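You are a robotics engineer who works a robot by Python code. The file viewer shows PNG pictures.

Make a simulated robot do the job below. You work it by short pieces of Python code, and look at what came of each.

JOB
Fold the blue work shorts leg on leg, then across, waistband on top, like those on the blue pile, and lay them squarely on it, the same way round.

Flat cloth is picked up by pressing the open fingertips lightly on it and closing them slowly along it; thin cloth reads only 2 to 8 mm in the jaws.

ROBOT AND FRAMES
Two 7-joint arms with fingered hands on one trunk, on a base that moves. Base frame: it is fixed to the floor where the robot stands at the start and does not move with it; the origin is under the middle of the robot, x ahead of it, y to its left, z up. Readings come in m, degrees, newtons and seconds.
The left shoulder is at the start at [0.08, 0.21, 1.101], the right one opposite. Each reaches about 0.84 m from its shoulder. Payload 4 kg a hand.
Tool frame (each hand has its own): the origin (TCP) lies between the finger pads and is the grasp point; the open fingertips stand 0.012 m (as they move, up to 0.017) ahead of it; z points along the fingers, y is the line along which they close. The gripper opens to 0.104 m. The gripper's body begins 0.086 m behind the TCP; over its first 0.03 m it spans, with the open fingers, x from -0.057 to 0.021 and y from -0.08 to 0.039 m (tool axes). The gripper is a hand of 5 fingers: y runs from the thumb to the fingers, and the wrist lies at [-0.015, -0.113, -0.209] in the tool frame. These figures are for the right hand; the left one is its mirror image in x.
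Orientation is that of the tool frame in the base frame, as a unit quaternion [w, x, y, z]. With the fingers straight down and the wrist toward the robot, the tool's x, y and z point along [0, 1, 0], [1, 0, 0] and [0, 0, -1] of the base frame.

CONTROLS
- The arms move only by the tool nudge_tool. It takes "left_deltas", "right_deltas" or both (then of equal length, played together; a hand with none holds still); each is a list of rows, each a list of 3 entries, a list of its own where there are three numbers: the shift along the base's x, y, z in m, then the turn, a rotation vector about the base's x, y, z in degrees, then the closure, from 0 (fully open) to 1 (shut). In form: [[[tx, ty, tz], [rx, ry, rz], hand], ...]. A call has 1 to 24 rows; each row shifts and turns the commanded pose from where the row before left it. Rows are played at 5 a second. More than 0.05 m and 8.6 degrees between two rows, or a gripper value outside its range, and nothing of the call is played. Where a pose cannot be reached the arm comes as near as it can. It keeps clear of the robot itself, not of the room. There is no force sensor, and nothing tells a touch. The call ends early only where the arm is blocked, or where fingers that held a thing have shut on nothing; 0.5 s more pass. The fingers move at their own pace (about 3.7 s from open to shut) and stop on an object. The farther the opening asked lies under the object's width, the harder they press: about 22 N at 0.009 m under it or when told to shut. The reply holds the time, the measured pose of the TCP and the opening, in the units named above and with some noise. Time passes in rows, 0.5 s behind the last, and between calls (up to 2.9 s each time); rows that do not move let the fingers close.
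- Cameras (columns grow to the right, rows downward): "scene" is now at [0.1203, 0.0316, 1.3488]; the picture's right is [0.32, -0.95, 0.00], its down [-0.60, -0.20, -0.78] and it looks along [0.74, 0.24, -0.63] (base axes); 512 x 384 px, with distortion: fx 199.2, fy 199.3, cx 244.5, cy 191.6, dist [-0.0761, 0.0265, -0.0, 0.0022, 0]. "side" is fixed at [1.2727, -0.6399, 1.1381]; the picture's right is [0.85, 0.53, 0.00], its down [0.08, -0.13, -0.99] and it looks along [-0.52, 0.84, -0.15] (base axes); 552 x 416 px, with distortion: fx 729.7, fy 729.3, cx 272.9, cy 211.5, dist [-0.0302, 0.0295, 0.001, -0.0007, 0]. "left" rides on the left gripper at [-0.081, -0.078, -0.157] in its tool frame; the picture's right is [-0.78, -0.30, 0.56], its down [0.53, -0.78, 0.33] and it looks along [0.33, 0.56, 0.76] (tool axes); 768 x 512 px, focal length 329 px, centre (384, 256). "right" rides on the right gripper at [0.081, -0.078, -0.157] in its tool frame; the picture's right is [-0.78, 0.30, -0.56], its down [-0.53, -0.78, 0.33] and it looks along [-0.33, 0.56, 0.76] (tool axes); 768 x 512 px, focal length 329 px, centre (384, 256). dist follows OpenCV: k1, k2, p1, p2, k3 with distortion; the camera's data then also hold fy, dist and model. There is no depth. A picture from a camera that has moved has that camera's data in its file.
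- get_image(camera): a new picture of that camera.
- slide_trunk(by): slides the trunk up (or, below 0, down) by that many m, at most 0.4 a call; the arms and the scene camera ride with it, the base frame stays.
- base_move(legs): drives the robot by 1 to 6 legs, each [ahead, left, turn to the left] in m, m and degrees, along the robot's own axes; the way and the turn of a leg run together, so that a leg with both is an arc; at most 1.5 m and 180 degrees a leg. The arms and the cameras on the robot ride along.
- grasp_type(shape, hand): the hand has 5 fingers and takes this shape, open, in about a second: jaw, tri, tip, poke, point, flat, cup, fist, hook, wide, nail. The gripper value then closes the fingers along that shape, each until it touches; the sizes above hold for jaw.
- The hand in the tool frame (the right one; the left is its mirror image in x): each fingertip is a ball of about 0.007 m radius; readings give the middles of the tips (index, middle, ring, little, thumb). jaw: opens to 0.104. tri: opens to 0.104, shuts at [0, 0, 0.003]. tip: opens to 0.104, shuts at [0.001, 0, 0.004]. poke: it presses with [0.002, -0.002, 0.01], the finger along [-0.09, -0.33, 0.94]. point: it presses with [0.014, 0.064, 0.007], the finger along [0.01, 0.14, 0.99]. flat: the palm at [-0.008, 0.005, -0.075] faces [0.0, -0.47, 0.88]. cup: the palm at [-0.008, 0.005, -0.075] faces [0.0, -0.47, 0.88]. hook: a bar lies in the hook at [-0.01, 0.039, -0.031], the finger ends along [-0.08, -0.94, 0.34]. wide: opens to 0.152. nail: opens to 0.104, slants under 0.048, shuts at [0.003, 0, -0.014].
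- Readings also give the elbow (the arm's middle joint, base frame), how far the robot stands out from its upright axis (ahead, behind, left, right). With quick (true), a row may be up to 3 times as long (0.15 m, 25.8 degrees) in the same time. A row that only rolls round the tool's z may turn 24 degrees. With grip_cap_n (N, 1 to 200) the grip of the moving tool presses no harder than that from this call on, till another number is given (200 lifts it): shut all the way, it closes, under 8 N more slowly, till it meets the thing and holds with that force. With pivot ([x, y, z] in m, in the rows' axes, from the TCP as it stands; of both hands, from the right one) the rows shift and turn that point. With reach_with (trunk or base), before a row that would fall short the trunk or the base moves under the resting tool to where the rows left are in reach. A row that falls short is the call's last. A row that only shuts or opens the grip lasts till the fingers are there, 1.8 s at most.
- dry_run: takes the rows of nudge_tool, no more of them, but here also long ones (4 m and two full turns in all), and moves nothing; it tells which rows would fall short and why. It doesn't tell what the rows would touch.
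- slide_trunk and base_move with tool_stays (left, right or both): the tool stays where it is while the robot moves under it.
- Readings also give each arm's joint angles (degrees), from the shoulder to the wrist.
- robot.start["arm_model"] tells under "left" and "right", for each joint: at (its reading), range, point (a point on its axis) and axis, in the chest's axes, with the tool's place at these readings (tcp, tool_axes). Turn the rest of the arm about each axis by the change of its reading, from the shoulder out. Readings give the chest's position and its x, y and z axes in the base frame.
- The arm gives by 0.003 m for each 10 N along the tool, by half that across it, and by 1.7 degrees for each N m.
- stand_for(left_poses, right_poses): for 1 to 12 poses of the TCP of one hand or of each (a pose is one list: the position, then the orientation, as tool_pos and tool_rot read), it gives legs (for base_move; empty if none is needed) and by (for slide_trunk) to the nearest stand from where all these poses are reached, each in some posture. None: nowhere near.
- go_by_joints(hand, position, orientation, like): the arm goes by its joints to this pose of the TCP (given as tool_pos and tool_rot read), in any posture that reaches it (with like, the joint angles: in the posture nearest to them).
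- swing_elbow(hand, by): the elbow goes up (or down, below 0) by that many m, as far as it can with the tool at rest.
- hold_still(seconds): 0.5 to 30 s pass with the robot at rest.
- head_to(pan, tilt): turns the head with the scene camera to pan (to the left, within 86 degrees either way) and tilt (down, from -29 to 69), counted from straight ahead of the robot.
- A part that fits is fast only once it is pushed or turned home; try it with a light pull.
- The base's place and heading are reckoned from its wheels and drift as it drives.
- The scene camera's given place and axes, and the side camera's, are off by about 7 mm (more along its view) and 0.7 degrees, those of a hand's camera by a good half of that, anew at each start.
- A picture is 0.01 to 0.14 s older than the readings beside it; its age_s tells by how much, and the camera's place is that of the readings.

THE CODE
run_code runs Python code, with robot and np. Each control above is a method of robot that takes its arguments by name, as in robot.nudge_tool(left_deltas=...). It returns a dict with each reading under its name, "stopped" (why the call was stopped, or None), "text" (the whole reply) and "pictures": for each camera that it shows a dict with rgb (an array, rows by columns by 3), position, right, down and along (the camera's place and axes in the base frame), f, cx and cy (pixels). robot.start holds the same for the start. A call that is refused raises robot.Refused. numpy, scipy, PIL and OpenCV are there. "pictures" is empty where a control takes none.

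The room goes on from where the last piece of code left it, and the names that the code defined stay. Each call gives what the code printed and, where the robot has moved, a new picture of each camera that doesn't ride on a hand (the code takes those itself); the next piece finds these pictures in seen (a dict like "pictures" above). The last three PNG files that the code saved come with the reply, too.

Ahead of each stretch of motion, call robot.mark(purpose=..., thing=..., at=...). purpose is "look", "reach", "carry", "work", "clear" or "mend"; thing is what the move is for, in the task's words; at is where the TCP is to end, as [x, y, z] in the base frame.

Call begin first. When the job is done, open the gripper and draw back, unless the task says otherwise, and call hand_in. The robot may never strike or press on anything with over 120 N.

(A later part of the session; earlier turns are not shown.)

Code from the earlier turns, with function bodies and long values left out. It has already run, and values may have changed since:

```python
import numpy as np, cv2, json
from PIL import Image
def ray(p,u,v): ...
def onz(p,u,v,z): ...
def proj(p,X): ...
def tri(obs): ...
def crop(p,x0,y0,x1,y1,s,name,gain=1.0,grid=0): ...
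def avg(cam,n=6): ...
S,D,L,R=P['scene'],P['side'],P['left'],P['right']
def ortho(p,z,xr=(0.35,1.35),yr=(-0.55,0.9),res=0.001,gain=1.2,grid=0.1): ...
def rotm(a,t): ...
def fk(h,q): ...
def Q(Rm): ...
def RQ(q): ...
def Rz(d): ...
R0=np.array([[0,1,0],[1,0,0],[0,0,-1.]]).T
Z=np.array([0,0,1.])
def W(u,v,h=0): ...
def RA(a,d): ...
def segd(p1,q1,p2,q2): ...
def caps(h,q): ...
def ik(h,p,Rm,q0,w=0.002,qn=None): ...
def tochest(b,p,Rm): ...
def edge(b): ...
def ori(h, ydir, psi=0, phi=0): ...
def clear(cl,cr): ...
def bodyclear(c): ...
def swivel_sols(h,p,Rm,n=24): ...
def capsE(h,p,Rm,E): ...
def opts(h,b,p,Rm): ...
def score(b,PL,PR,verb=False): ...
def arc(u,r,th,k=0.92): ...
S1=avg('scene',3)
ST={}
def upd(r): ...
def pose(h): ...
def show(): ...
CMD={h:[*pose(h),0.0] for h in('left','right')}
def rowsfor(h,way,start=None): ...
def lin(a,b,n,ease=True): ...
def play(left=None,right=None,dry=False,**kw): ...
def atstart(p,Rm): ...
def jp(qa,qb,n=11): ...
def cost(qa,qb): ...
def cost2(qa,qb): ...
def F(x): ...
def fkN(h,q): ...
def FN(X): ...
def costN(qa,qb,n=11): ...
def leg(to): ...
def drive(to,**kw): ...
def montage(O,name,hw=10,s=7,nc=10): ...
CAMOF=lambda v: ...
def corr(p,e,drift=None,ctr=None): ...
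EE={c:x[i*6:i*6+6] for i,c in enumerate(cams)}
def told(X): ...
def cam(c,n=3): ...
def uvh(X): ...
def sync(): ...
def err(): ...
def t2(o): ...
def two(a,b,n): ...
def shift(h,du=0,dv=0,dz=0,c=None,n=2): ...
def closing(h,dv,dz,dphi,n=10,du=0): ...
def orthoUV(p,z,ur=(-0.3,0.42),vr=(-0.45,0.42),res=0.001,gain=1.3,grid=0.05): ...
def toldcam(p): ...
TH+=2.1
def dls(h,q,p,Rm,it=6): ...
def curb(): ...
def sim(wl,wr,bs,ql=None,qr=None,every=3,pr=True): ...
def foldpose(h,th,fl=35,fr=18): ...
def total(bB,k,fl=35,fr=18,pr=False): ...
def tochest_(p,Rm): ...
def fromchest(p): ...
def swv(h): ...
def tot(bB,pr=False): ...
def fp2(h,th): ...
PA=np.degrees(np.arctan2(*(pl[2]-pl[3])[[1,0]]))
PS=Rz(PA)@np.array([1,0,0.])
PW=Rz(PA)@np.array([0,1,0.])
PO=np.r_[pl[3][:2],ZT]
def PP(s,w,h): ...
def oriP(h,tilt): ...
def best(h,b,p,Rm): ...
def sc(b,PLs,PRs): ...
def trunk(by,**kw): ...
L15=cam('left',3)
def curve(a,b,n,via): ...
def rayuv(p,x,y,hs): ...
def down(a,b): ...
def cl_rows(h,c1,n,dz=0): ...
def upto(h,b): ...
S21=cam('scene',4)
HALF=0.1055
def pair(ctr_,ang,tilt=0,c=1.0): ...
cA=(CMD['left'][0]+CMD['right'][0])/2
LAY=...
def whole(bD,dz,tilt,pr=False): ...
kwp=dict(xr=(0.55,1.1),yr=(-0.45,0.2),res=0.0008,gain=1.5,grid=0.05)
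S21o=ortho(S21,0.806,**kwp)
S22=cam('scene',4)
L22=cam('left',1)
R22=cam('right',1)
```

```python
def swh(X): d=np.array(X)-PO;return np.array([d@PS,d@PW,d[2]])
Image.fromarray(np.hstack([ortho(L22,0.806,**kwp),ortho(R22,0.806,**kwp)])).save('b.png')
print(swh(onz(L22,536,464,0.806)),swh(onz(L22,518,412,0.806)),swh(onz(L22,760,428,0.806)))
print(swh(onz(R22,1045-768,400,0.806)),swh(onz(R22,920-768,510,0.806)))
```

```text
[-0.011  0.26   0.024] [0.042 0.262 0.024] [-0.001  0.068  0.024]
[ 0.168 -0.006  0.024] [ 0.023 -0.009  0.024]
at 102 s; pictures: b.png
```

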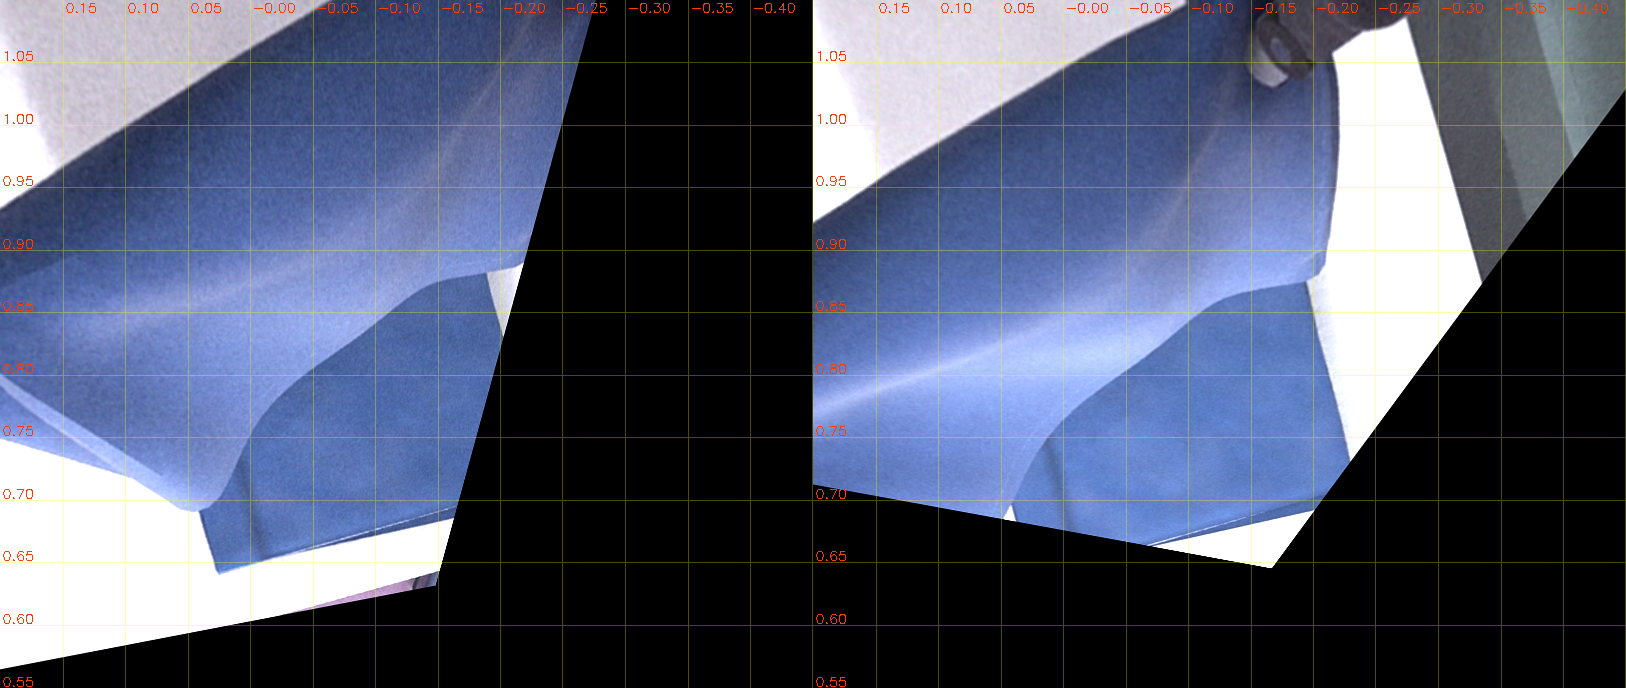

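```python
PO=PO-0.007*PW+0.001*PS;PA=13.3;PS=Rz(PA)@np.array([1,0,0.]);PW=Rz(PA)@np.array([0,1,0.])
sync();SC=0.141
c1=(CMD['left'][0]+CMD['right'][0])/2;dd=CMD['right'][0]-CMD['left'][0];a1=np.degrees(np.arctan2(dd[1],dd[0]))+90;print(a1,np.linalg.norm(dd)/2)
HALF=0.106;cB=PP(SC,0.305,0.332);n=18;wl=[];wr=[]
for i in range(1,n+1):
    s=0.5-0.5*np.cos(np.pi*i/n);l,r_=pair(c1+(cB-c1)*s,a1+(PA+90-a1)*s);wl.append(l);wr.append(r_)
print(sim(wl,wr,curb(),every=6)[2])
d=play(wl,wr,dry=True)
if 'every row is in reach' in d['text']:
    r=play(wl,wr);show()
    for h in CMD:print(h,swh(pose(h)[0]))
    S23=cam('scene',4);L23=cam('left',1);R23=cam('right',1)
    Image.fromarray(np.hstack([ortho(p,0.806,**kwp) for p in(S23,R23)])).save('b.png')
    Image.fromarray(np.clip(np.hstack([L23['rgb'],R23['rgb']])*1.2,0,255).astype(np.uint8)).save('a.png')
```

```text
32.11968885097514 0.10626542241011419
0 [  15.   87. -112.   70.   82.  -33.   20.] [ 54.  50. -93. 112.  15. -94.  76.] clear 0.015 elbz 1.41 1.23 err 0.000 0.000
6 [  18.   91. -115.   79.   61.  -41.   61.] [ 50.  59. -87.  98.  31. -73.  51.] clear 0.015 elbz 1.44 1.26 err 0.000 0.000
12 [  14.   91. -113.   80.   55.  -66.   96.] [ 29.  70. -78.  58.  70. -53.  -6.] clear 0.015 elbz 1.44 1.32 err 0.000 0.000
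17 [  11.   91. -112.   77.   58.  -74.  105.] [ 15.  74. -70.  33.  85. -55. -35.] clear 0.015 elbz 1.43 1.33 err 0.000 0.000
[ 0.015 20.664  1.229  0.   ]
every row is in reach
left fingertips at the last pose, as now bent (base frame): [[0.679, 0.087, 1.109], [0.663, 0.084, 1.109], [0.646, 0.077, 1.112], [0.631, 0.078, 1.125], [0.677, 0.07, 1.112]]
right fingertips at the last pose, as now bent (base frame): [[0.87, 0.131, 1.109], [0.887, 0.136, 1.109], [0.904, 0.137, 1.113], [0.918, 0.144, 1.126], [0.881, 0.115, 1.111]]
{"left joints allow a turn about the tool's z of": [60.0, -80.0], "right joints allow a turn about the tool's z of": [100.0, -20.0]}
left [0.6747, 0.0733, 1.1134] w 0.0068 q [10.9, 90.7, -111.4, 77.5, 56.9, -75.0, 105.0] elb [0.386, -0.036, 1.432]
   tips tool [[-0.0051, 0.0138, 0.0043], [0.0114, 0.0118, 0.0037], [0.0277, 0.0061, 0.0006], [-0.0016, -0.0042, 0.002]]  z [1.1091, 1.1097, 1.1128, 1.1254, 1.1114]
right [0.881, 0.1218, 1.1126] w 0.0055 q [16.0, 73.3, -69.7, 35.6, 83.2, -55.2, -33.6] elb [0.923, -0.283, 1.328]
   tips tool [[0.0053, 0.0126, 0.0047], [-0.0102, 0.011, 0.0037], [-0.0277, 0.0052, 0.0002], [0.0042, -0.0062, 0.0015]]  z [1.1079, 1.1089, 1.1124, 1.1261, 1.1111]
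base [0.508, -0.4874, 67.4] chest [0.5086, -0.4825, 1.4211] t 107.8
left [0.035 0.306 0.331]
right [0.247 0.306 0.331]
at 108 s; pictures: scene, side, b.png, a.png
```

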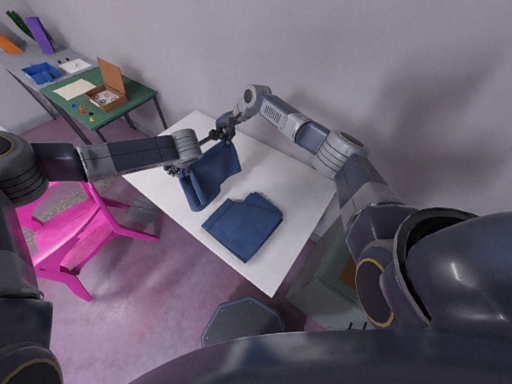

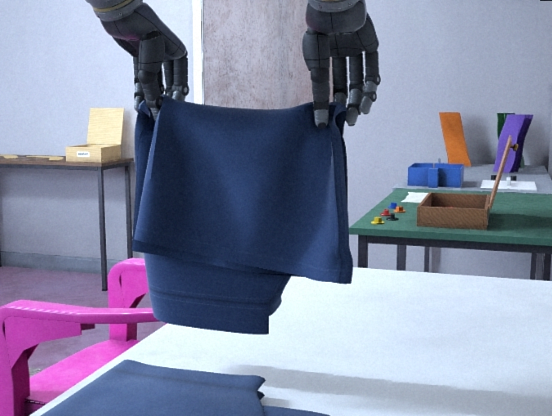

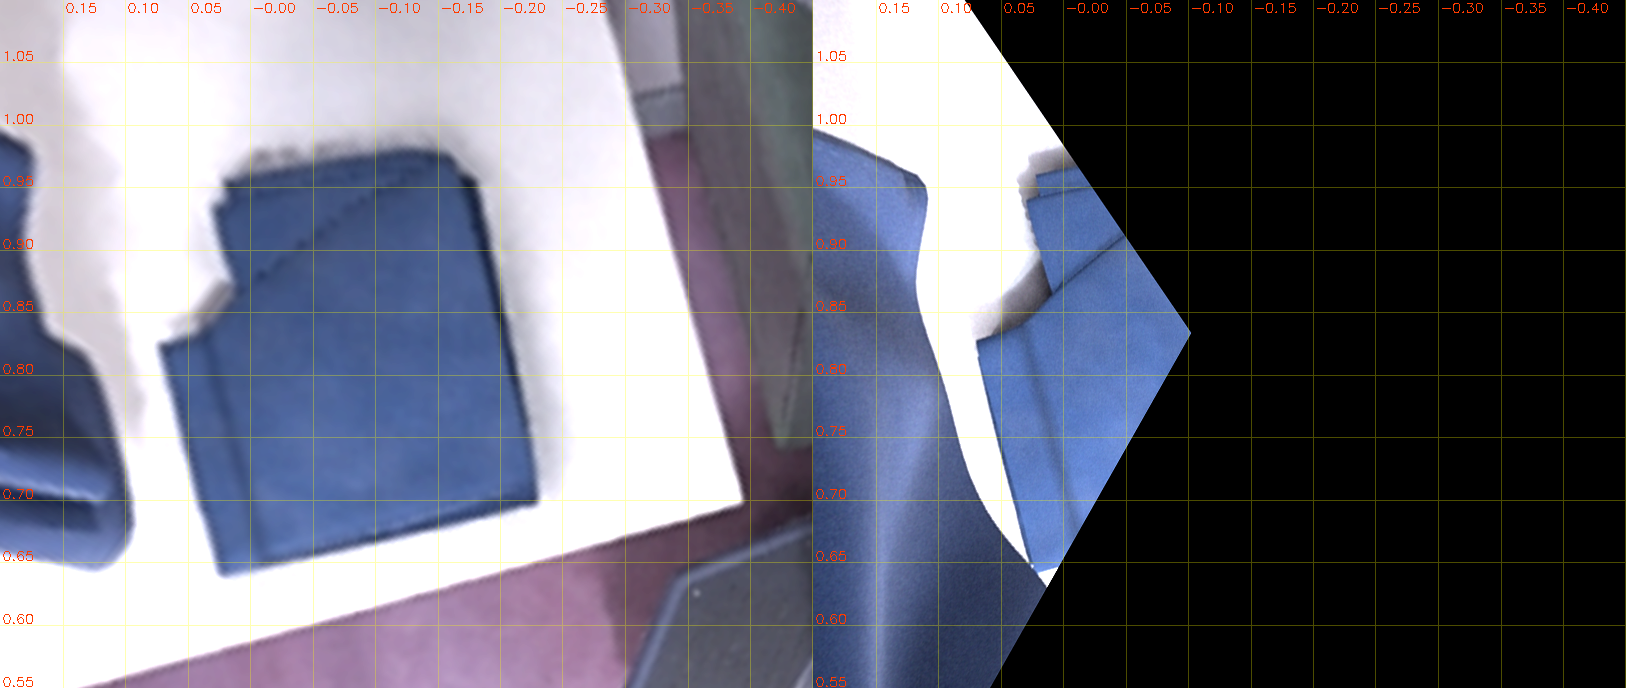

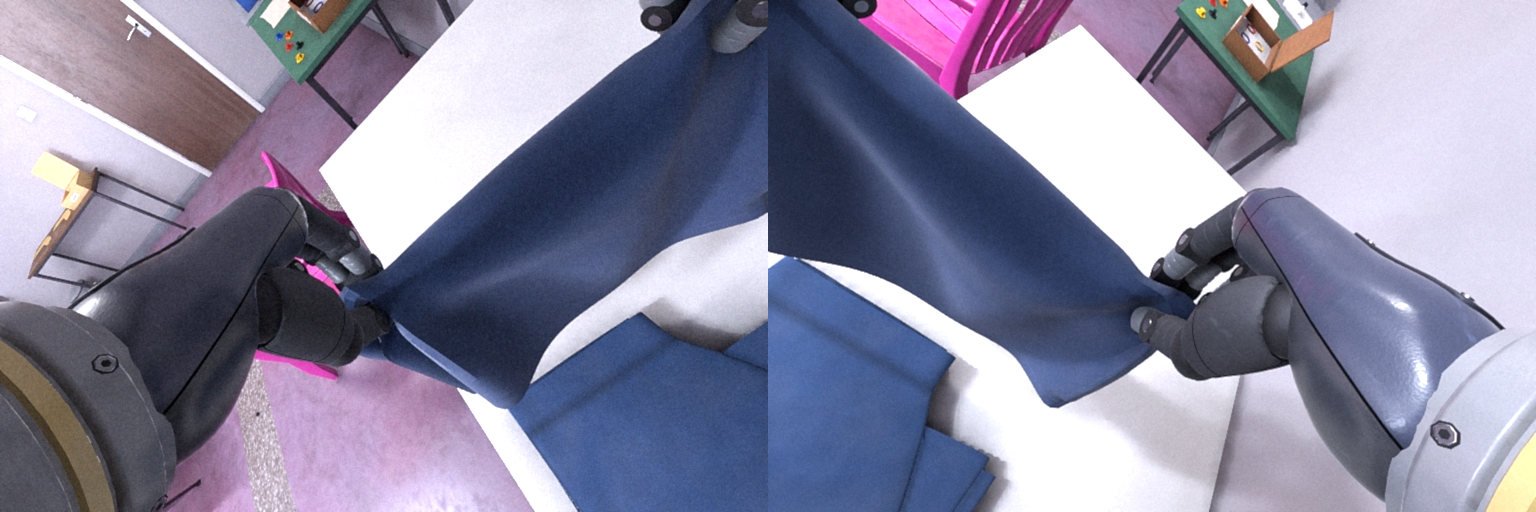

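```python
D23=toldcam(cam('side',1))
def onw(p,x,y,w):
    o,d=ray(p,x,y);return swh(o+d*(w-(o-PO)@PW)/(d@PW))
for h in CMD:
    p,Rm=pose(h);t=p+Rm@np.array(ST[h+'_fingertips'][4]);print(h,swh(t),proj(D23,t))
crop(D23,110,70,390,400,4,'a.png',1.7,20)
for n,x,y,w_ in [('thumbR',321,120,0.3),('waist c',157,320,0.306),('waist mid',268,334,0.306),('fold top',136,110,0.306),('hem in',133,251,0.28),('hem out',351,283,0.28),('apex',250,108,0.306),('out top',345,108,0.306),('pile wn',127,357.5,0.268),('pile wf',266,378,0.268)]: print(n,onw(D23,x,y,w_))
```

```text
left [0.036 0.302 0.329] [[158.807 116.018]]
right [0.244 0.299 0.329] [[319.875 117.741]]
thumbR [0.245 0.3   0.327]
waist c [0.024 0.306 0.064]
waist mid [0.178 0.306 0.062]
fold top [0.002 0.306 0.337]
hem in [0.007 0.28  0.161]
hem out [0.288 0.28  0.143]
apex [0.156 0.306 0.34 ]
out top [0.271 0.306 0.34 ]
pile wn [-0.     0.268  0.024]
pile wf [0.189 0.268 0.021]
at 108 s; pictures: a.png
```

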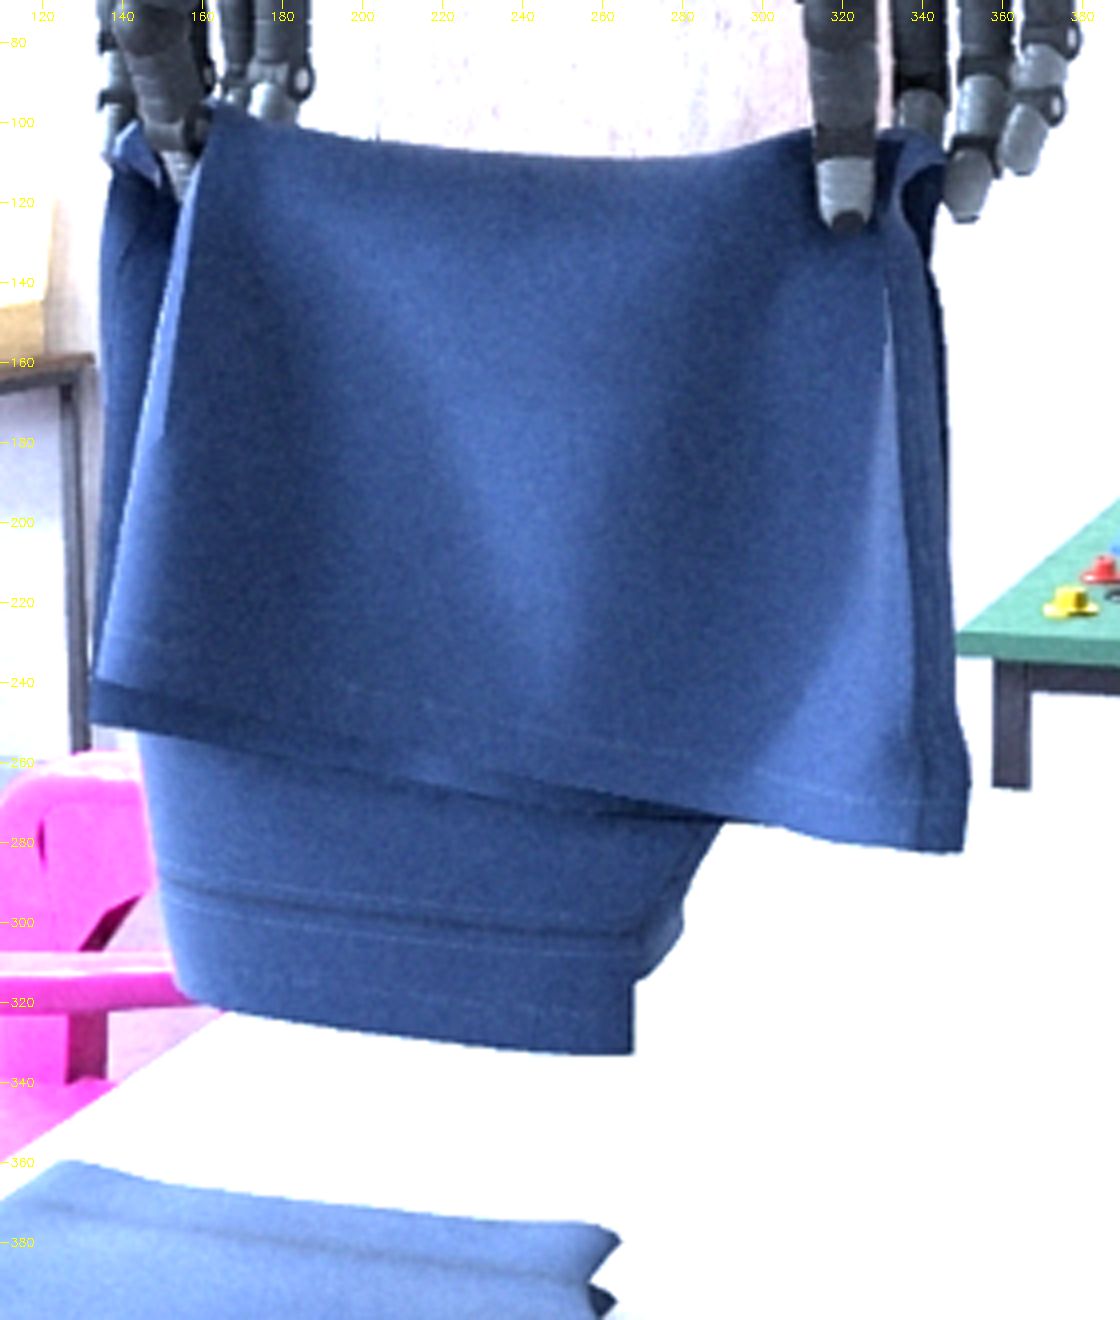

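```python
from scipy.interpolate import interp1d
SC=0.138;TILT=24
def laypath(h0,upto=None):
    K=np.array([(0.305,h0-0.024),(0.29,min(0.236,h0-0.026)),(0.265,0.22),(0.238,0.202),(0.21,0.186),(0.18,0.174),(0.15,0.163),(0.12,0.148),(0.09,0.127),(0.063,0.10),(0.04,0.072),(0.022,0.048),(0.012,0.036)])
    L_=np.r_[0,np.cumsum(np.linalg.norm(np.diff(K,axis=0),axis=1))];n=23
    s=np.arange(1,n+1)/n;s=0.6*s+0.4*(0.5-0.5*np.cos(np.pi*s));Kp=interp1d(L_,K,axis=0)(np.clip(s*L_[-1],0,L_[-1]))
    A=[];B=[]
    for i,(w_,h_) in enumerate(Kp):
        l,r_=pair(PP(0.141+(SC-0.141)*min(1,(i+1)/5),w_,h_+0.024),PA+90,TILT*np.clip((0.19-h_)/0.16,0,1));A.append(l);B.append(r_)
    return A,B
for dz in (0.065,0.08):
    A,B=laypath(0.332-dz);l,r_=pair(PP(SC,0.004,0.045),PA+90,TILT);l2,r2=pair(PP(SC,-0.035,0.06),PA+90,TILT)
    b=curb();b[3]-=dz;print(dz,sim(A+[l,l2],B+[r_,r2],b,every=11)[2])
```

```text
0 [  10.   90. -112.   78.   57.  -76.  107.] [ 18.  72. -70.  38.  83. -55. -33.] clear 0.015 elbz 1.36 1.26 err 0.000 0.000
11 [ -10.   77. -117.   82.   47.  -90.  134.] [ 56.  51. -82.  74.  74. -50. -37.] clear 0.015 elbz 1.30 1.17 err 0.000 0.000
22 [ -53.   55. -117.   40.   45.  -96.  144.] [ 91.  27. -87.  64.  97. -52. -99.] clear 0.015 elbz 1.19 1.09 err 0.000 0.000
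24 [ -64.   54. -112.   31.   48.  -97.  143.] [ 103.   26.  -90.   65.   96.  -59. -104.] clear 0.015 elbz 1.19 1.09 err 0.000 0.000
0.065 [0.015 3.588 1.084 0.   ]
0 [  10.   90. -112.   79.   57.  -76.  106.] [ 18.  72. -70.  39.  83. -55. -32.] clear 0.015 elbz 1.35 1.24 err 0.000 0.000
11 [ -10.   79. -117.   84.   49.  -91.  134.] [ 57.  52. -82.  77.  74. -51. -35.] clear 0.015 elbz 1.29 1.16 err 0.000 0.000
22 [ -51.   57. -118.   45.   45.  -98.  145.] [ 94.  27. -89.  67.  96. -52. -96.] clear 0.015 elbz 1.19 1.07 err 0.000 0.000
24 [ -62.   56. -113.   36.   48. -100.  144.] [ 105.   27.  -92.   69.   96.  -59. -101.] clear 0.015 elbz 1.18 1.07 err 0.000 0.000
0.08 [0.015 1.617 1.071 0.   ]
at 108 s; pictures: none, as the robot has not moved
```

```python
r=trunk(-0.07)
A,B=laypath(0.262)
d=play(A,B,dry=True)
if 'every row is in reach' in d['text']:
    r=play(A[:13],B[:13]);show()
    for h in CMD:print(h,swh(pose(h)[0]),swh(CMD[h][0]))
    S24=cam('scene',3);L24=cam('left',1);R24=cam('right',1);D24=toldcam(cam('side',1))
    Image.fromarray(np.clip(np.hstack([L24['rgb'],R24['rgb']])*1.4,0,255).astype(np.uint8)).save('a.png');crop(D24,0,170,340,416,4,'c.png',1.9,20);crop(S24,170,130,320,290,6,'b.png',1.8,10)
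```

```text
every row is in reach
left fingertips at the last pose, as now bent (base frame): [[0.743, -0.199, 0.842], [0.727, -0.202, 0.843], [0.711, -0.209, 0.845], [0.697, -0.214, 0.858], [0.74, -0.215, 0.839]]
right fingertips at the last pose, as now bent (base frame): [[0.935, -0.153, 0.841], [0.951, -0.15, 0.842], [0.969, -0.15, 0.844], [0.984, -0.148, 0.858], [0.943, -0.17, 0.836]]
{"left joints allow a turn about the tool's z of": [100.0, -70.0], "right joints allow a turn about the tool's z of": [210.0, -130.0]}
left [0.7147, -0.1109, 0.9512] w 0.0068 q [-14.0, 76.4, -117.9, 81.2, 47.0, -92.2, 136.7] elb [0.504, -0.087, 1.289]
   tips tool [[-0.0056, 0.0144, 0.0037], [0.0114, 0.0118, 0.0037], [0.0277, 0.0061, 0.0006], [-0.0016, -0.0042, 0.002]]  z [0.9492, 0.9491, 0.9517, 0.965, 0.9487]
right [0.9208, -0.0632, 0.9506] w 0.0055 q [60.7, 49.4, -83.8, 77.2, 74.1, -48.9, -39.4] elb [0.958, -0.488, 1.154]
   tips tool [[0.0053, 0.0126, 0.0047], [-0.0102, 0.011, 0.0037], [-0.0277, 0.0052, 0.0002], [0.0049, -0.0052, 0.0013]]  z [0.9473, 0.9484, 0.9515, 0.9654, 0.9486]
base [0.508, -0.4874, 67.4] chest [0.5094, -0.4853, 1.3507] t 112.9
left [0.032 0.118 0.169] [0.032 0.117 0.17 ]
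right [0.243 0.117 0.169] [0.244 0.117 0.17 ]
at 113 s; pictures: scene, side, a.png, c.png, b.png
```

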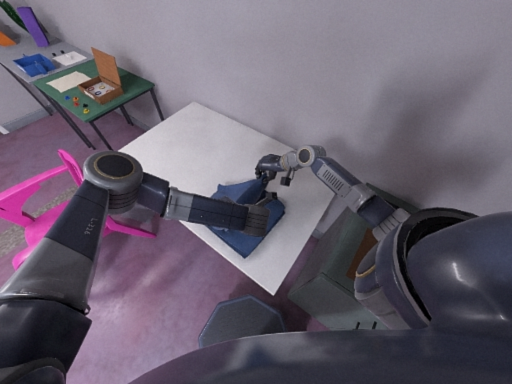

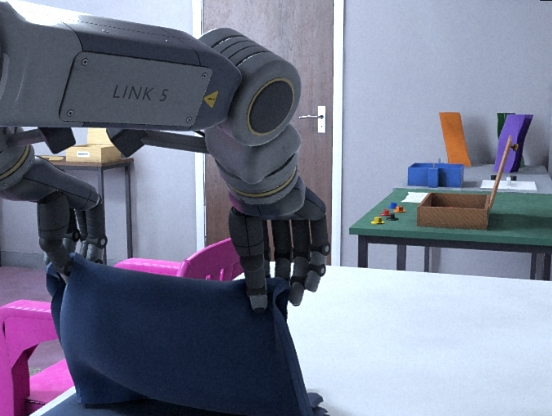

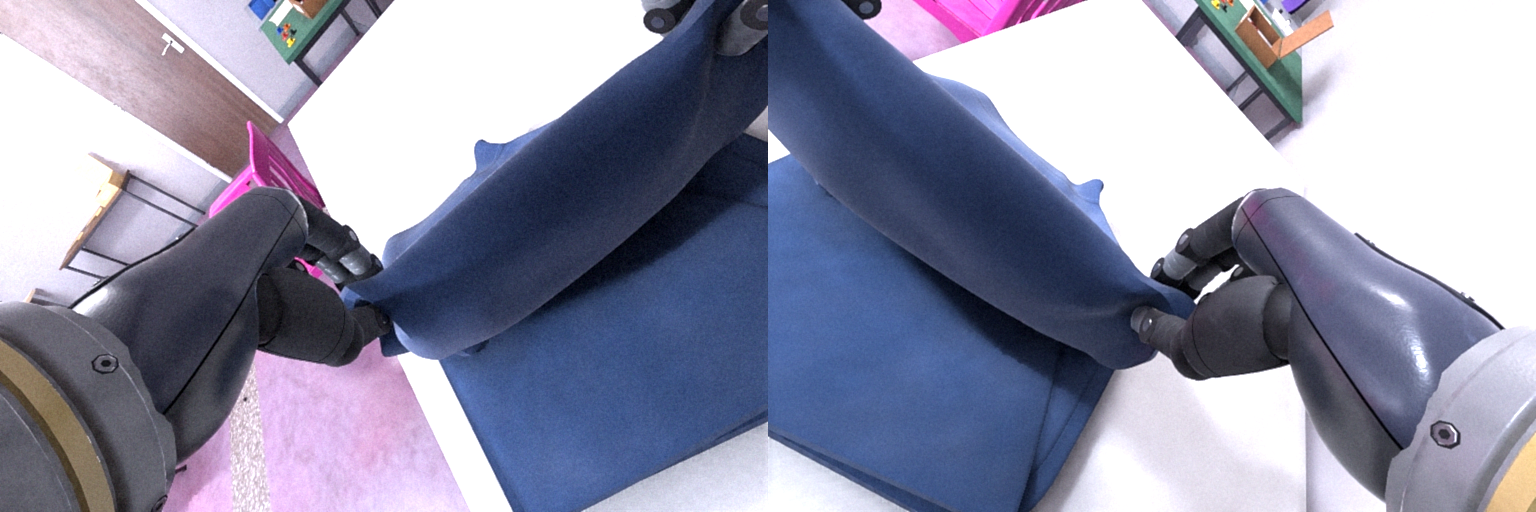

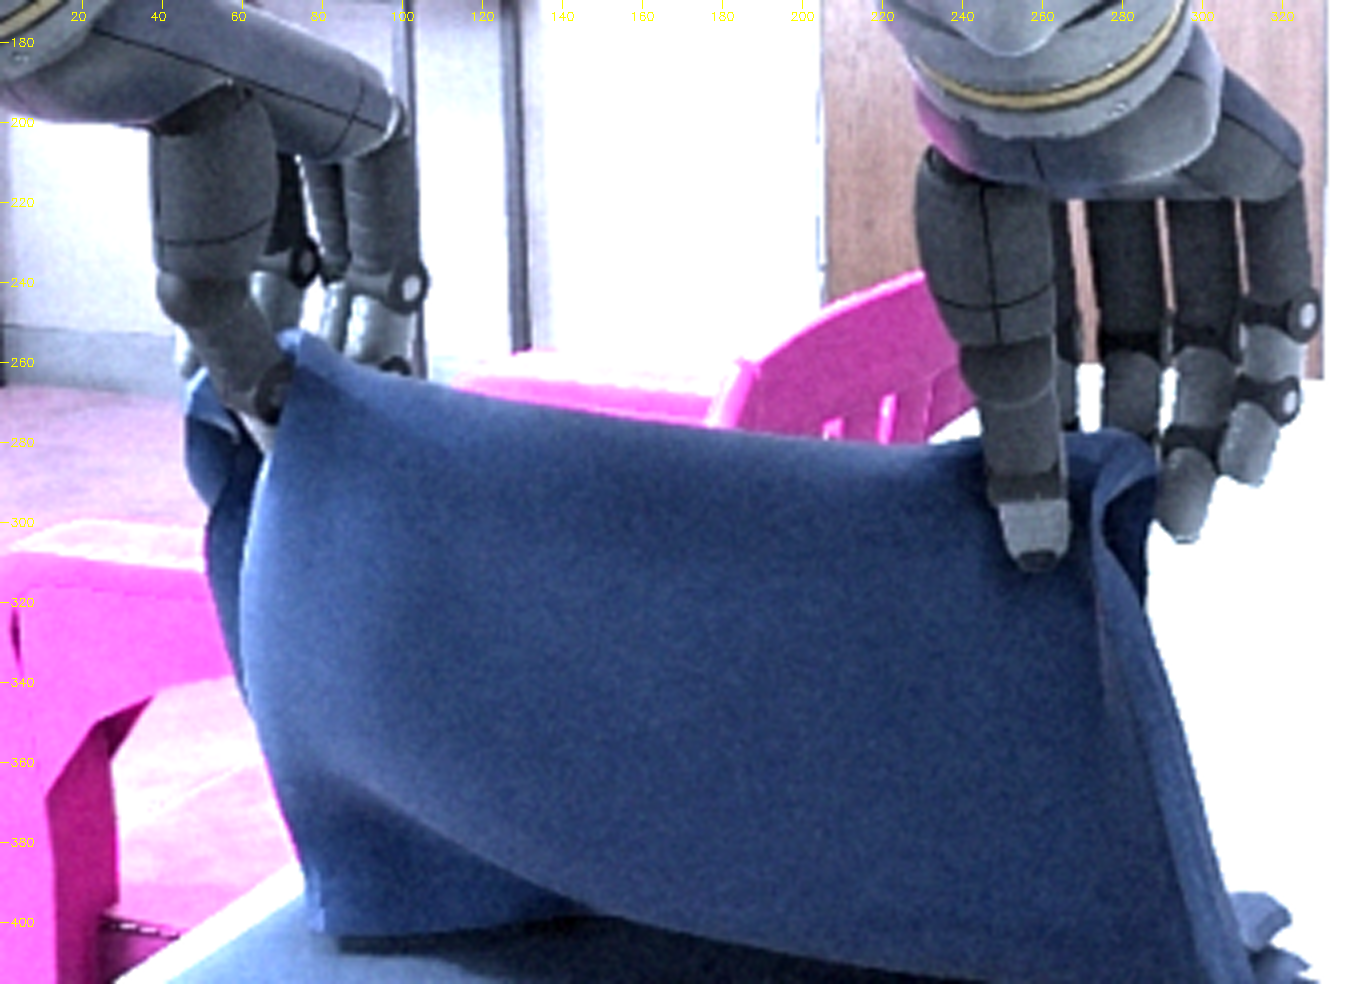

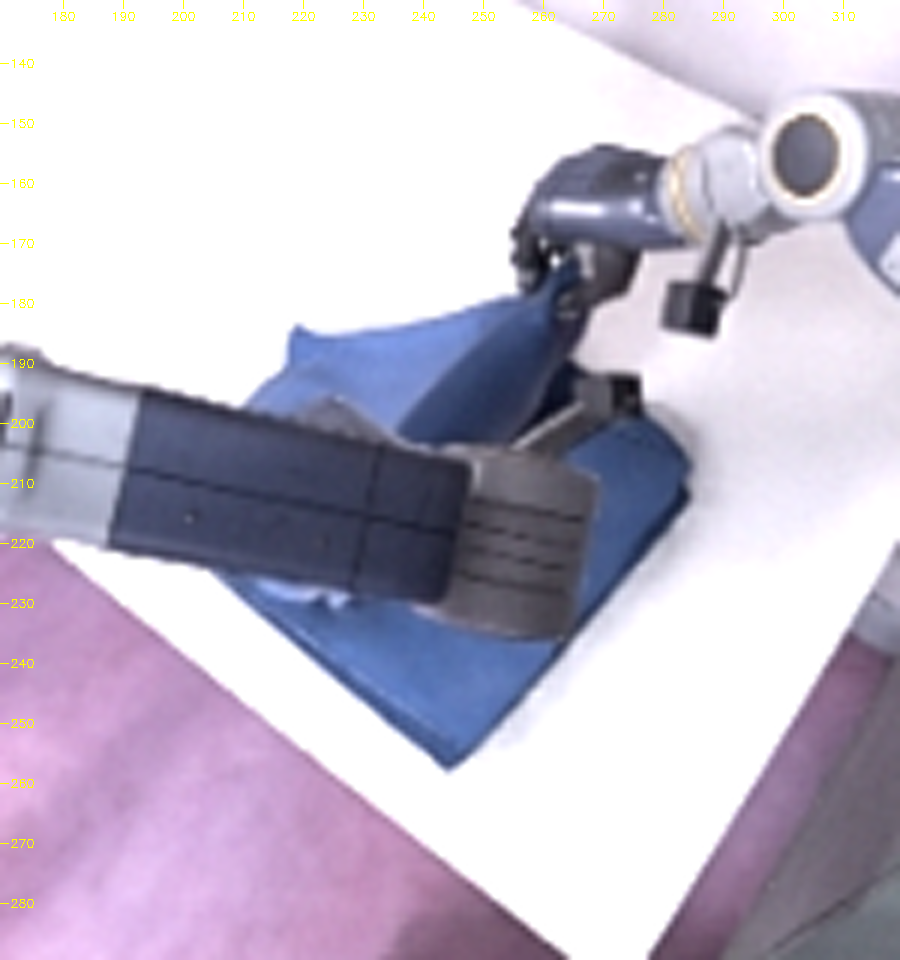

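```python
L24=cam('left',4);D24=toldcam(cam('side',4))
crop(L24,370,270,570,420,5,'a.png',2.2,10);crop(D24,40,330,200,416,7,'c.png',2.3,10)
print(swh(onz(L24,480,350,0.808)),swh(onz(D24,84,403,0.802)),swh(onz(D24,140,399,0.802)))
```

```text
[0.038 0.122 0.026] [0.023 0.136 0.02 ] [0.076 0.166 0.02 ]
at 113 s; pictures: a.png, c.png
```

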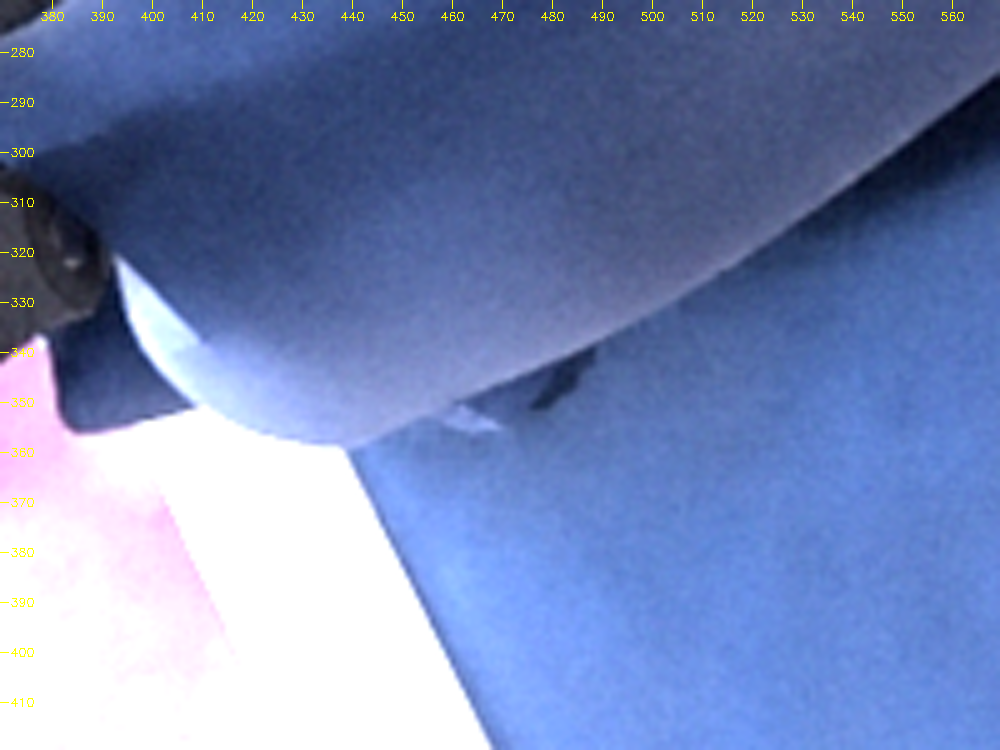

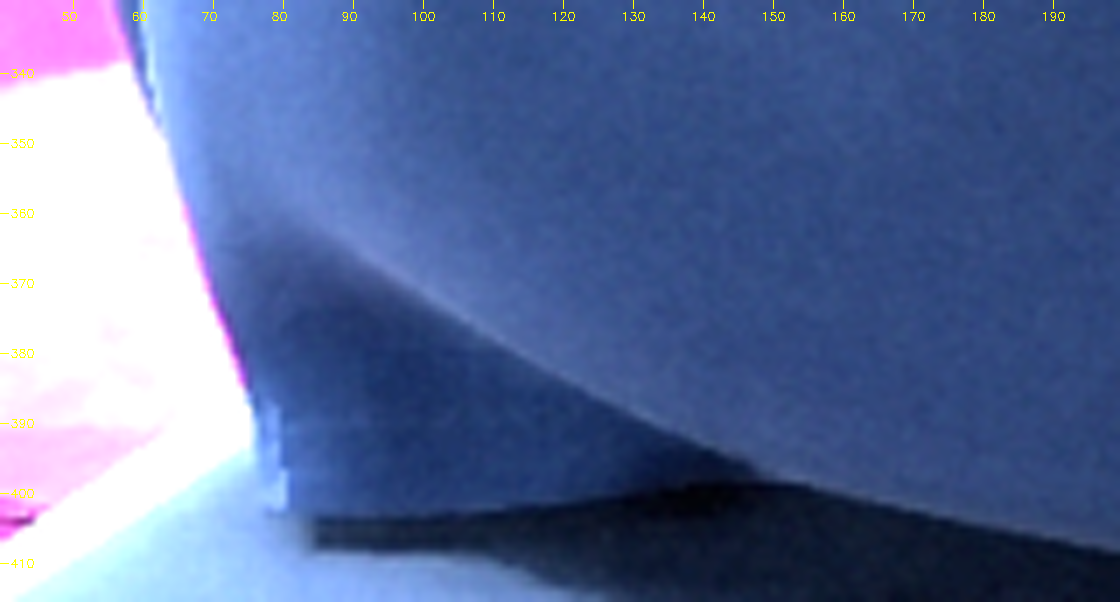

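```python
def pair2(wl_,hl_,wr_,hr_,tilt):
    d=np.sqrt(max((2*HALF)**2-(wl_-wr_)**2-(hl_-hr_)**2,0));sr=SC+HALF+0.3*((2*HALF)-d)*-1
    pl_=PP(sr-d,wl_,hl_+0.024);pr_=PP(sr,wr_,hr_+0.024);s_=(pr_-pl_);ang=np.degrees(np.arctan2(s_[1],s_[0]))+90
    l,r_=pair((pl_+pr_)/2,ang,tilt);return (pl_,l[1],1.0),(pr_,r_[1],1.0)
K=[(0.122,0.152,0.119,0.149,6),(0.137,0.165,0.128,0.156,5),(0.16,0.177,0.142,0.164,4),(0.186,0.183,0.158,0.172,3),(0.21,0.185,0.173,0.177,2),(0.229,0.183,0.184,0.18,1),(0.238,0.177,0.189,0.18,0),(0.238,0.168,0.189,0.177,0),(0.232,0.162,0.186,0.174,0),
(0.218,0.159,0.179,0.171,1),(0.198,0.158,0.168,0.167,2),(0.176,0.156,0.156,0.163,3),(0.154,0.153,0.143,0.158,4),(0.134,0.147,0.13,0.152,5),(0.117,0.140,0.117,0.146,6.5)]
AB=[pair2(*k) for k in K];A2=[a for a,b in AB];B2=[b for a,b in AB]
d=play(A2,B2,dry=True)
if 'every row is in reach' in d['text']:
    robot.mark(purpose='mend',thing='inner hem corner of the blue work shorts on the pile',at=A2[-1][0].tolist())
    r=play(A2,B2);show()
    for h in CMD:print(h,swh(pose(h)[0]),swh(CMD[h][0]))
    S24=cam('scene',3);L24=cam('left',3);R24=cam('right',1);D24=toldcam(cam('side',3))
    Image.fromarray(np.clip(np.hstack([L24['rgb'],R24['rgb']])*1.4,0,255).astype(np.uint8)).save('a.png');crop(D24,0,230,340,416,4,'c.png',2.1,20);crop(S24,170,130,320,290,6,'b.png',1.8,10)
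```

```text
every row is in reach
left fingertips at the last pose, as now bent (base frame): [[0.719, -0.096, 0.943], [0.703, -0.099, 0.943], [0.686, -0.106, 0.945], [0.672, -0.107, 0.959], [0.716, -0.114, 0.944]]
right fingertips at the last pose, as now bent (base frame): [[0.911, -0.052, 0.947], [0.927, -0.049, 0.948], [0.945, -0.047, 0.952], [0.958, -0.041, 0.965], [0.919, -0.068, 0.949]]
{"left joints allow a turn about the tool's z of": [100.0, -70.0], "right joints allow a turn about the tool's z of": [210.0, -130.0]}
left [0.7145, -0.1103, 0.9447] w 0.0068 q [-13.4, 74.7, -116.9, 80.5, 45.3, -92.0, 135.5] elb [0.5, -0.086, 1.28]
   tips tool [[-0.0056, 0.0144, 0.0037], [0.0114, 0.0118, 0.0037], [0.0277, 0.0061, 0.0006], [-0.0016, -0.0042, 0.002]]  z [0.9425, 0.9425, 0.9453, 0.9585, 0.9422]
right [0.9203, -0.0627, 0.9511] w 0.0055 q [60.6, 49.1, -83.3, 77.3, 73.6, -49.4, -39.2] elb [0.957, -0.487, 1.153]
   tips tool [[0.0053, 0.0126, 0.0047], [-0.0102, 0.011, 0.0037], [-0.0277, 0.0052, 0.0002], [0.0037, -0.0048, 0.0003]]  z [0.9477, 0.9488, 0.952, 0.9659, 0.9502]
base [0.508, -0.4874, 67.4] chest [0.5088, -0.4841, 1.3507] t 116.9
left [0.032 0.119 0.163] [0.032 0.117 0.164]
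right [0.243 0.118 0.169] [0.244 0.117 0.17 ]
at 117 s; pictures: scene, side, a.png, c.png, b.png
```

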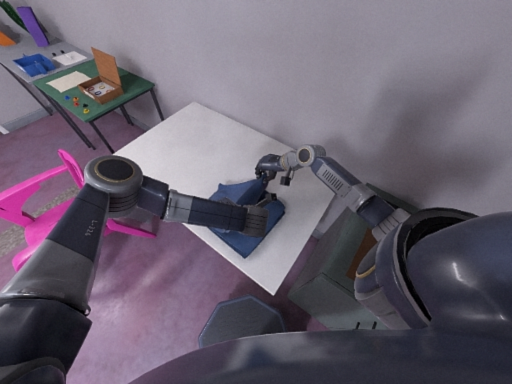

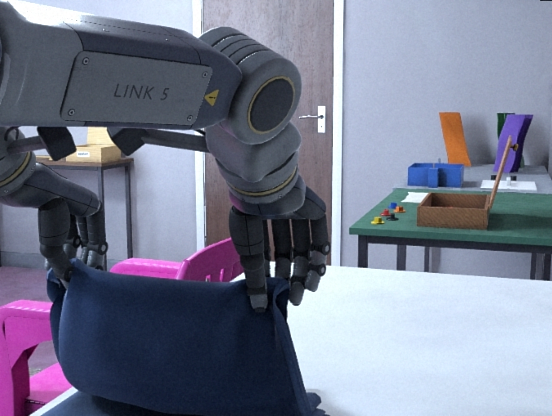

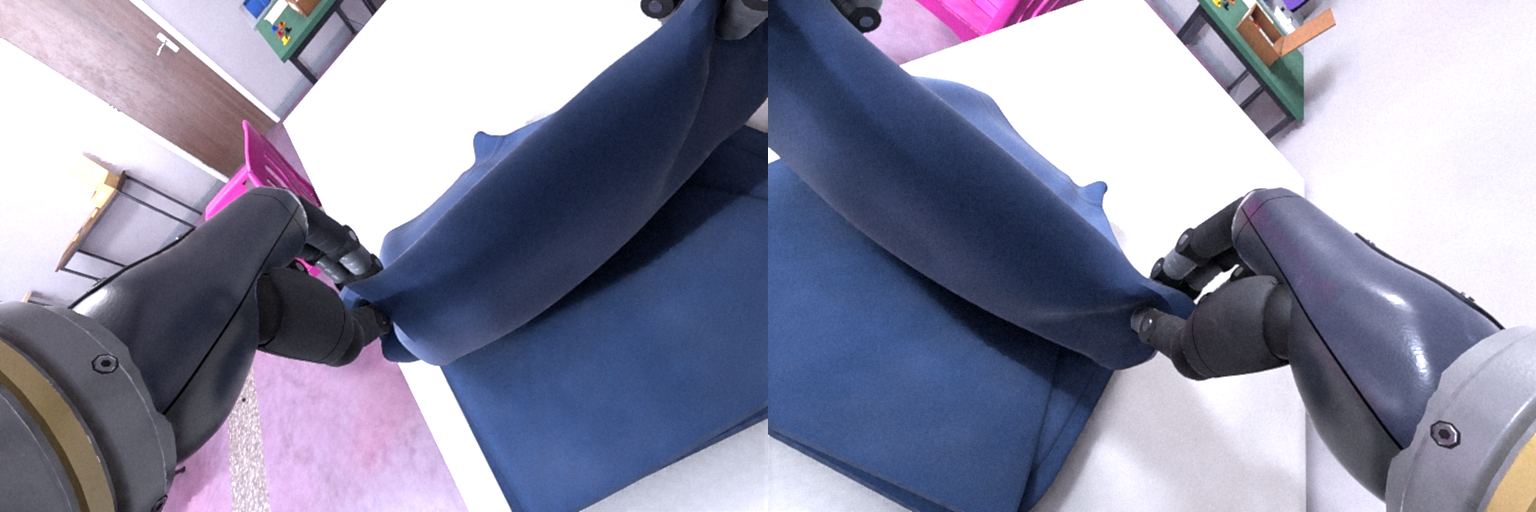

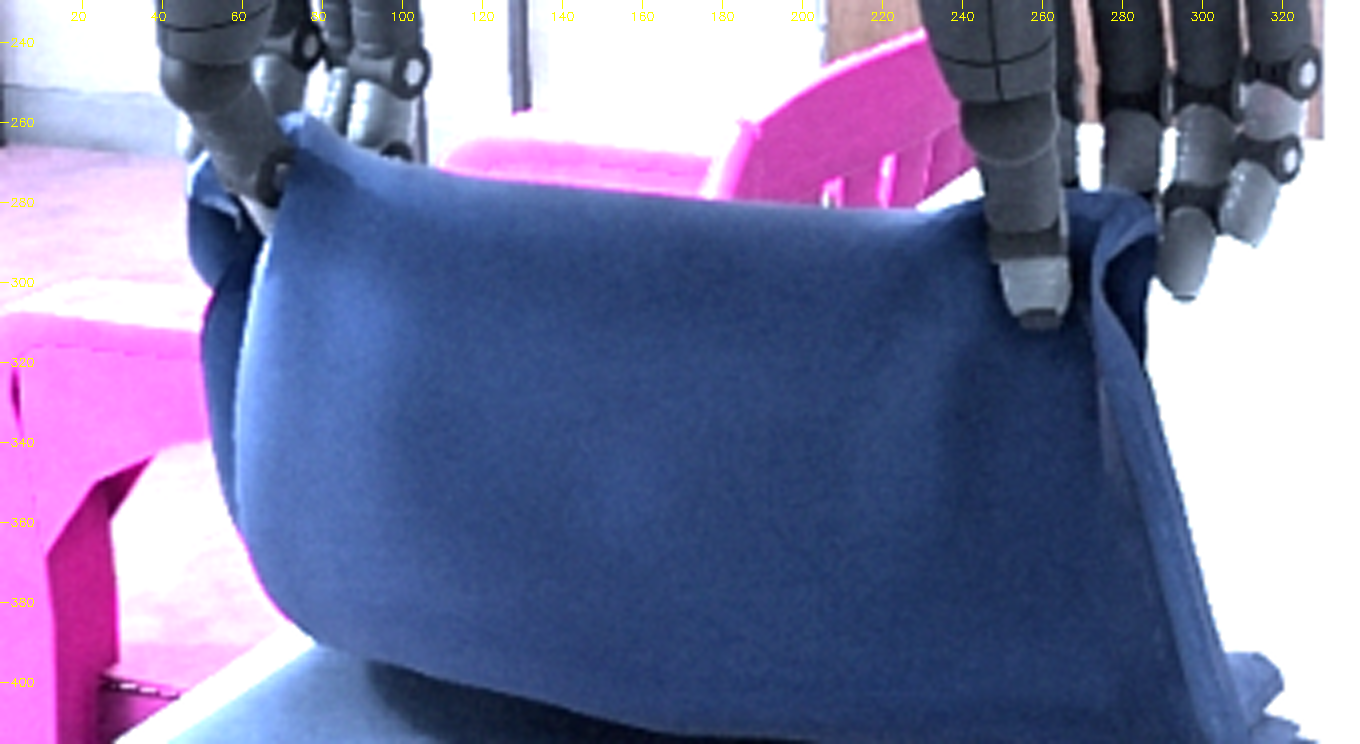

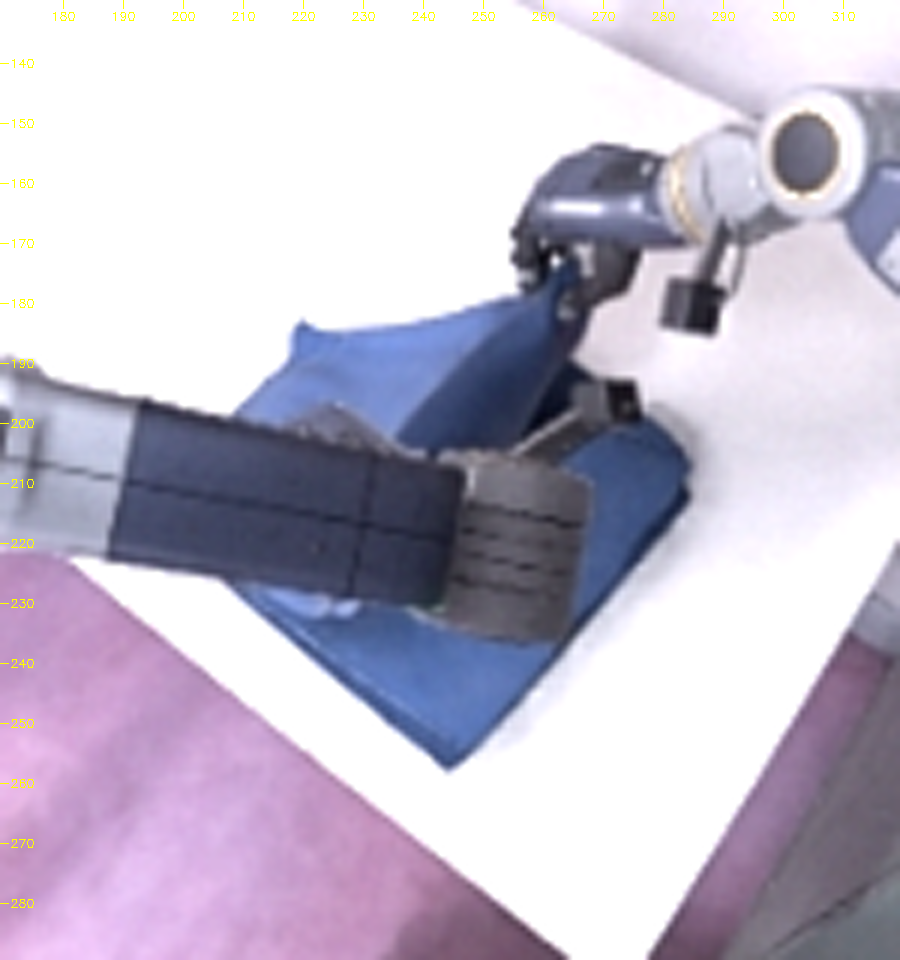

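```python
K=[(0.108,0.134,0.108,0.139,8),(0.094,0.124,0.094,0.128,10),(0.078,0.110,0.078,0.113,12.5),(0.062,0.094,0.062,0.096,15),(0.048,0.078,0.048,0.079,17.5),(0.036,0.063,0.036,0.064,20),(0.027,0.05,0.027,0.051,22),(0.02,0.04,0.02,0.041,23.5),(0.016,0.034,0.016,0.035,24)]
AB=[pair2(*k) for k in K];A2=[a for a,b in AB];B2=[b for a,b in AB]
robot.mark(purpose='carry',thing='folded blue work shorts',at=B2[-1][0].tolist())
r=play(A2,B2);show()
for h in CMD:print(h,swh(pose(h)[0]),swh(CMD[h][0]))
S25=cam('scene',4);L25=cam('left',2);R25=cam('right',2);D25=toldcam(cam('side',3))
def orthoP(p,h,sr=(-0.08,0.36),wr=(-0.1,0.36),res=0.0008,gain=1.6,outline=True):
    ss=np.arange(sr[1],sr[0],-res);ws=np.arange(wr[1],wr[0],-res);A,B=np.meshgrid(ss,ws,indexing='ij')
    uv=proj(p,PO+h*Z+A.ravel()[:,None]*PS+B.ravel()[:,None]*PW).astype(np.float32)
    im=np.clip(cv2.remap(p['rgb'],uv[:,0].reshape(A.shape),uv[:,1].reshape(A.shape),cv2.INTER_CUBIC)*gain,0,255).astype(np.uint8)
    f=lambda s,w:(int(round((wr[1]-w)/res)),int(round((sr[1]-s)/res)))
    if outline: cv2.polylines(im,[np.array([f(*x) for x in [(0,0),(-0.009,0.268),(0.182,0.268),(0.185,0.225),(0.205,0.195),(0.285,0.195),(0.278,0.02),(0.272,0)]])],True,(255,255,0),1)
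    for s in np.arange(-0.05,sr[1],0.05):cv2.putText(im,'%.2f'%s,(2,f(s,0)[1]+4),0,0.4,(255,60,0),1);cv2.line(im,(36,f(s,0)[1]),(44,f(s,0)[1]),(255,60,0),1)
    for w in np.arange(-0.05,wr[1]-0.03,0.05):cv2.putText(im,'%.2f'%w,(f(0,w)[0]-14,12),0,0.4,(255,60,0),1);cv2.line(im,(f(0,w)[0],14),(f(0,w)[0],22),(255,60,0),1)
    return im
Image.fromarray(np.clip(np.hstack([L25['rgb'],R25['rgb']])*1.4,0,255).astype(np.uint8)).save('a.png')
Image.fromarray(np.hstack([orthoP(p,0.036) for p in(S25,L25,R25)])).save('b.png');crop(D25,0,280,340,416,4,'c.png',2.0,20)
```

```text
{"left joints allow a turn about the tool's z of": [120.0, -30.0], "right joints allow a turn about the tool's z of": [20.0, -120.0]}
left [0.7379, -0.2086, 0.8395] w 0.0068 q [-51.8, 55.2, -117.0, 40.9, 43.4, -96.8, 143.8] elb [0.58, -0.2479, 1.187]
   tips tool [[-0.0056, 0.0144, 0.0037], [0.011, 0.0123, 0.004], [0.0277, 0.0061, 0.0006], [-0.0023, -0.0034, 0.0015]]  z [0.8416, 0.8415, 0.8431, 0.857, 0.8366]
right [0.944, -0.1611, 0.8401] w 0.0052 q [90.3, 25.9, -85.2, 63.8, 96.9, -52.8, -100.0] elb [0.842, -0.563, 1.08]
   tips tool [[0.0089, 0.013, 0.0045], [-0.0105, 0.011, 0.0048], [-0.0277, 0.0052, 0.0002], [0.0044, -0.0054, 0.0015]]  z [0.8407, 0.8408, 0.8437, 0.8563, 0.8363]
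base [0.508, -0.4874, 67.4] chest [0.509, -0.4859, 1.3509] t 120.0
left [0.032 0.017 0.057] [0.032 0.016 0.058]
right [0.243 0.016 0.058] [0.244 0.016 0.059]
at 120 s; pictures: scene, side, a.png, b.png, c.png
```

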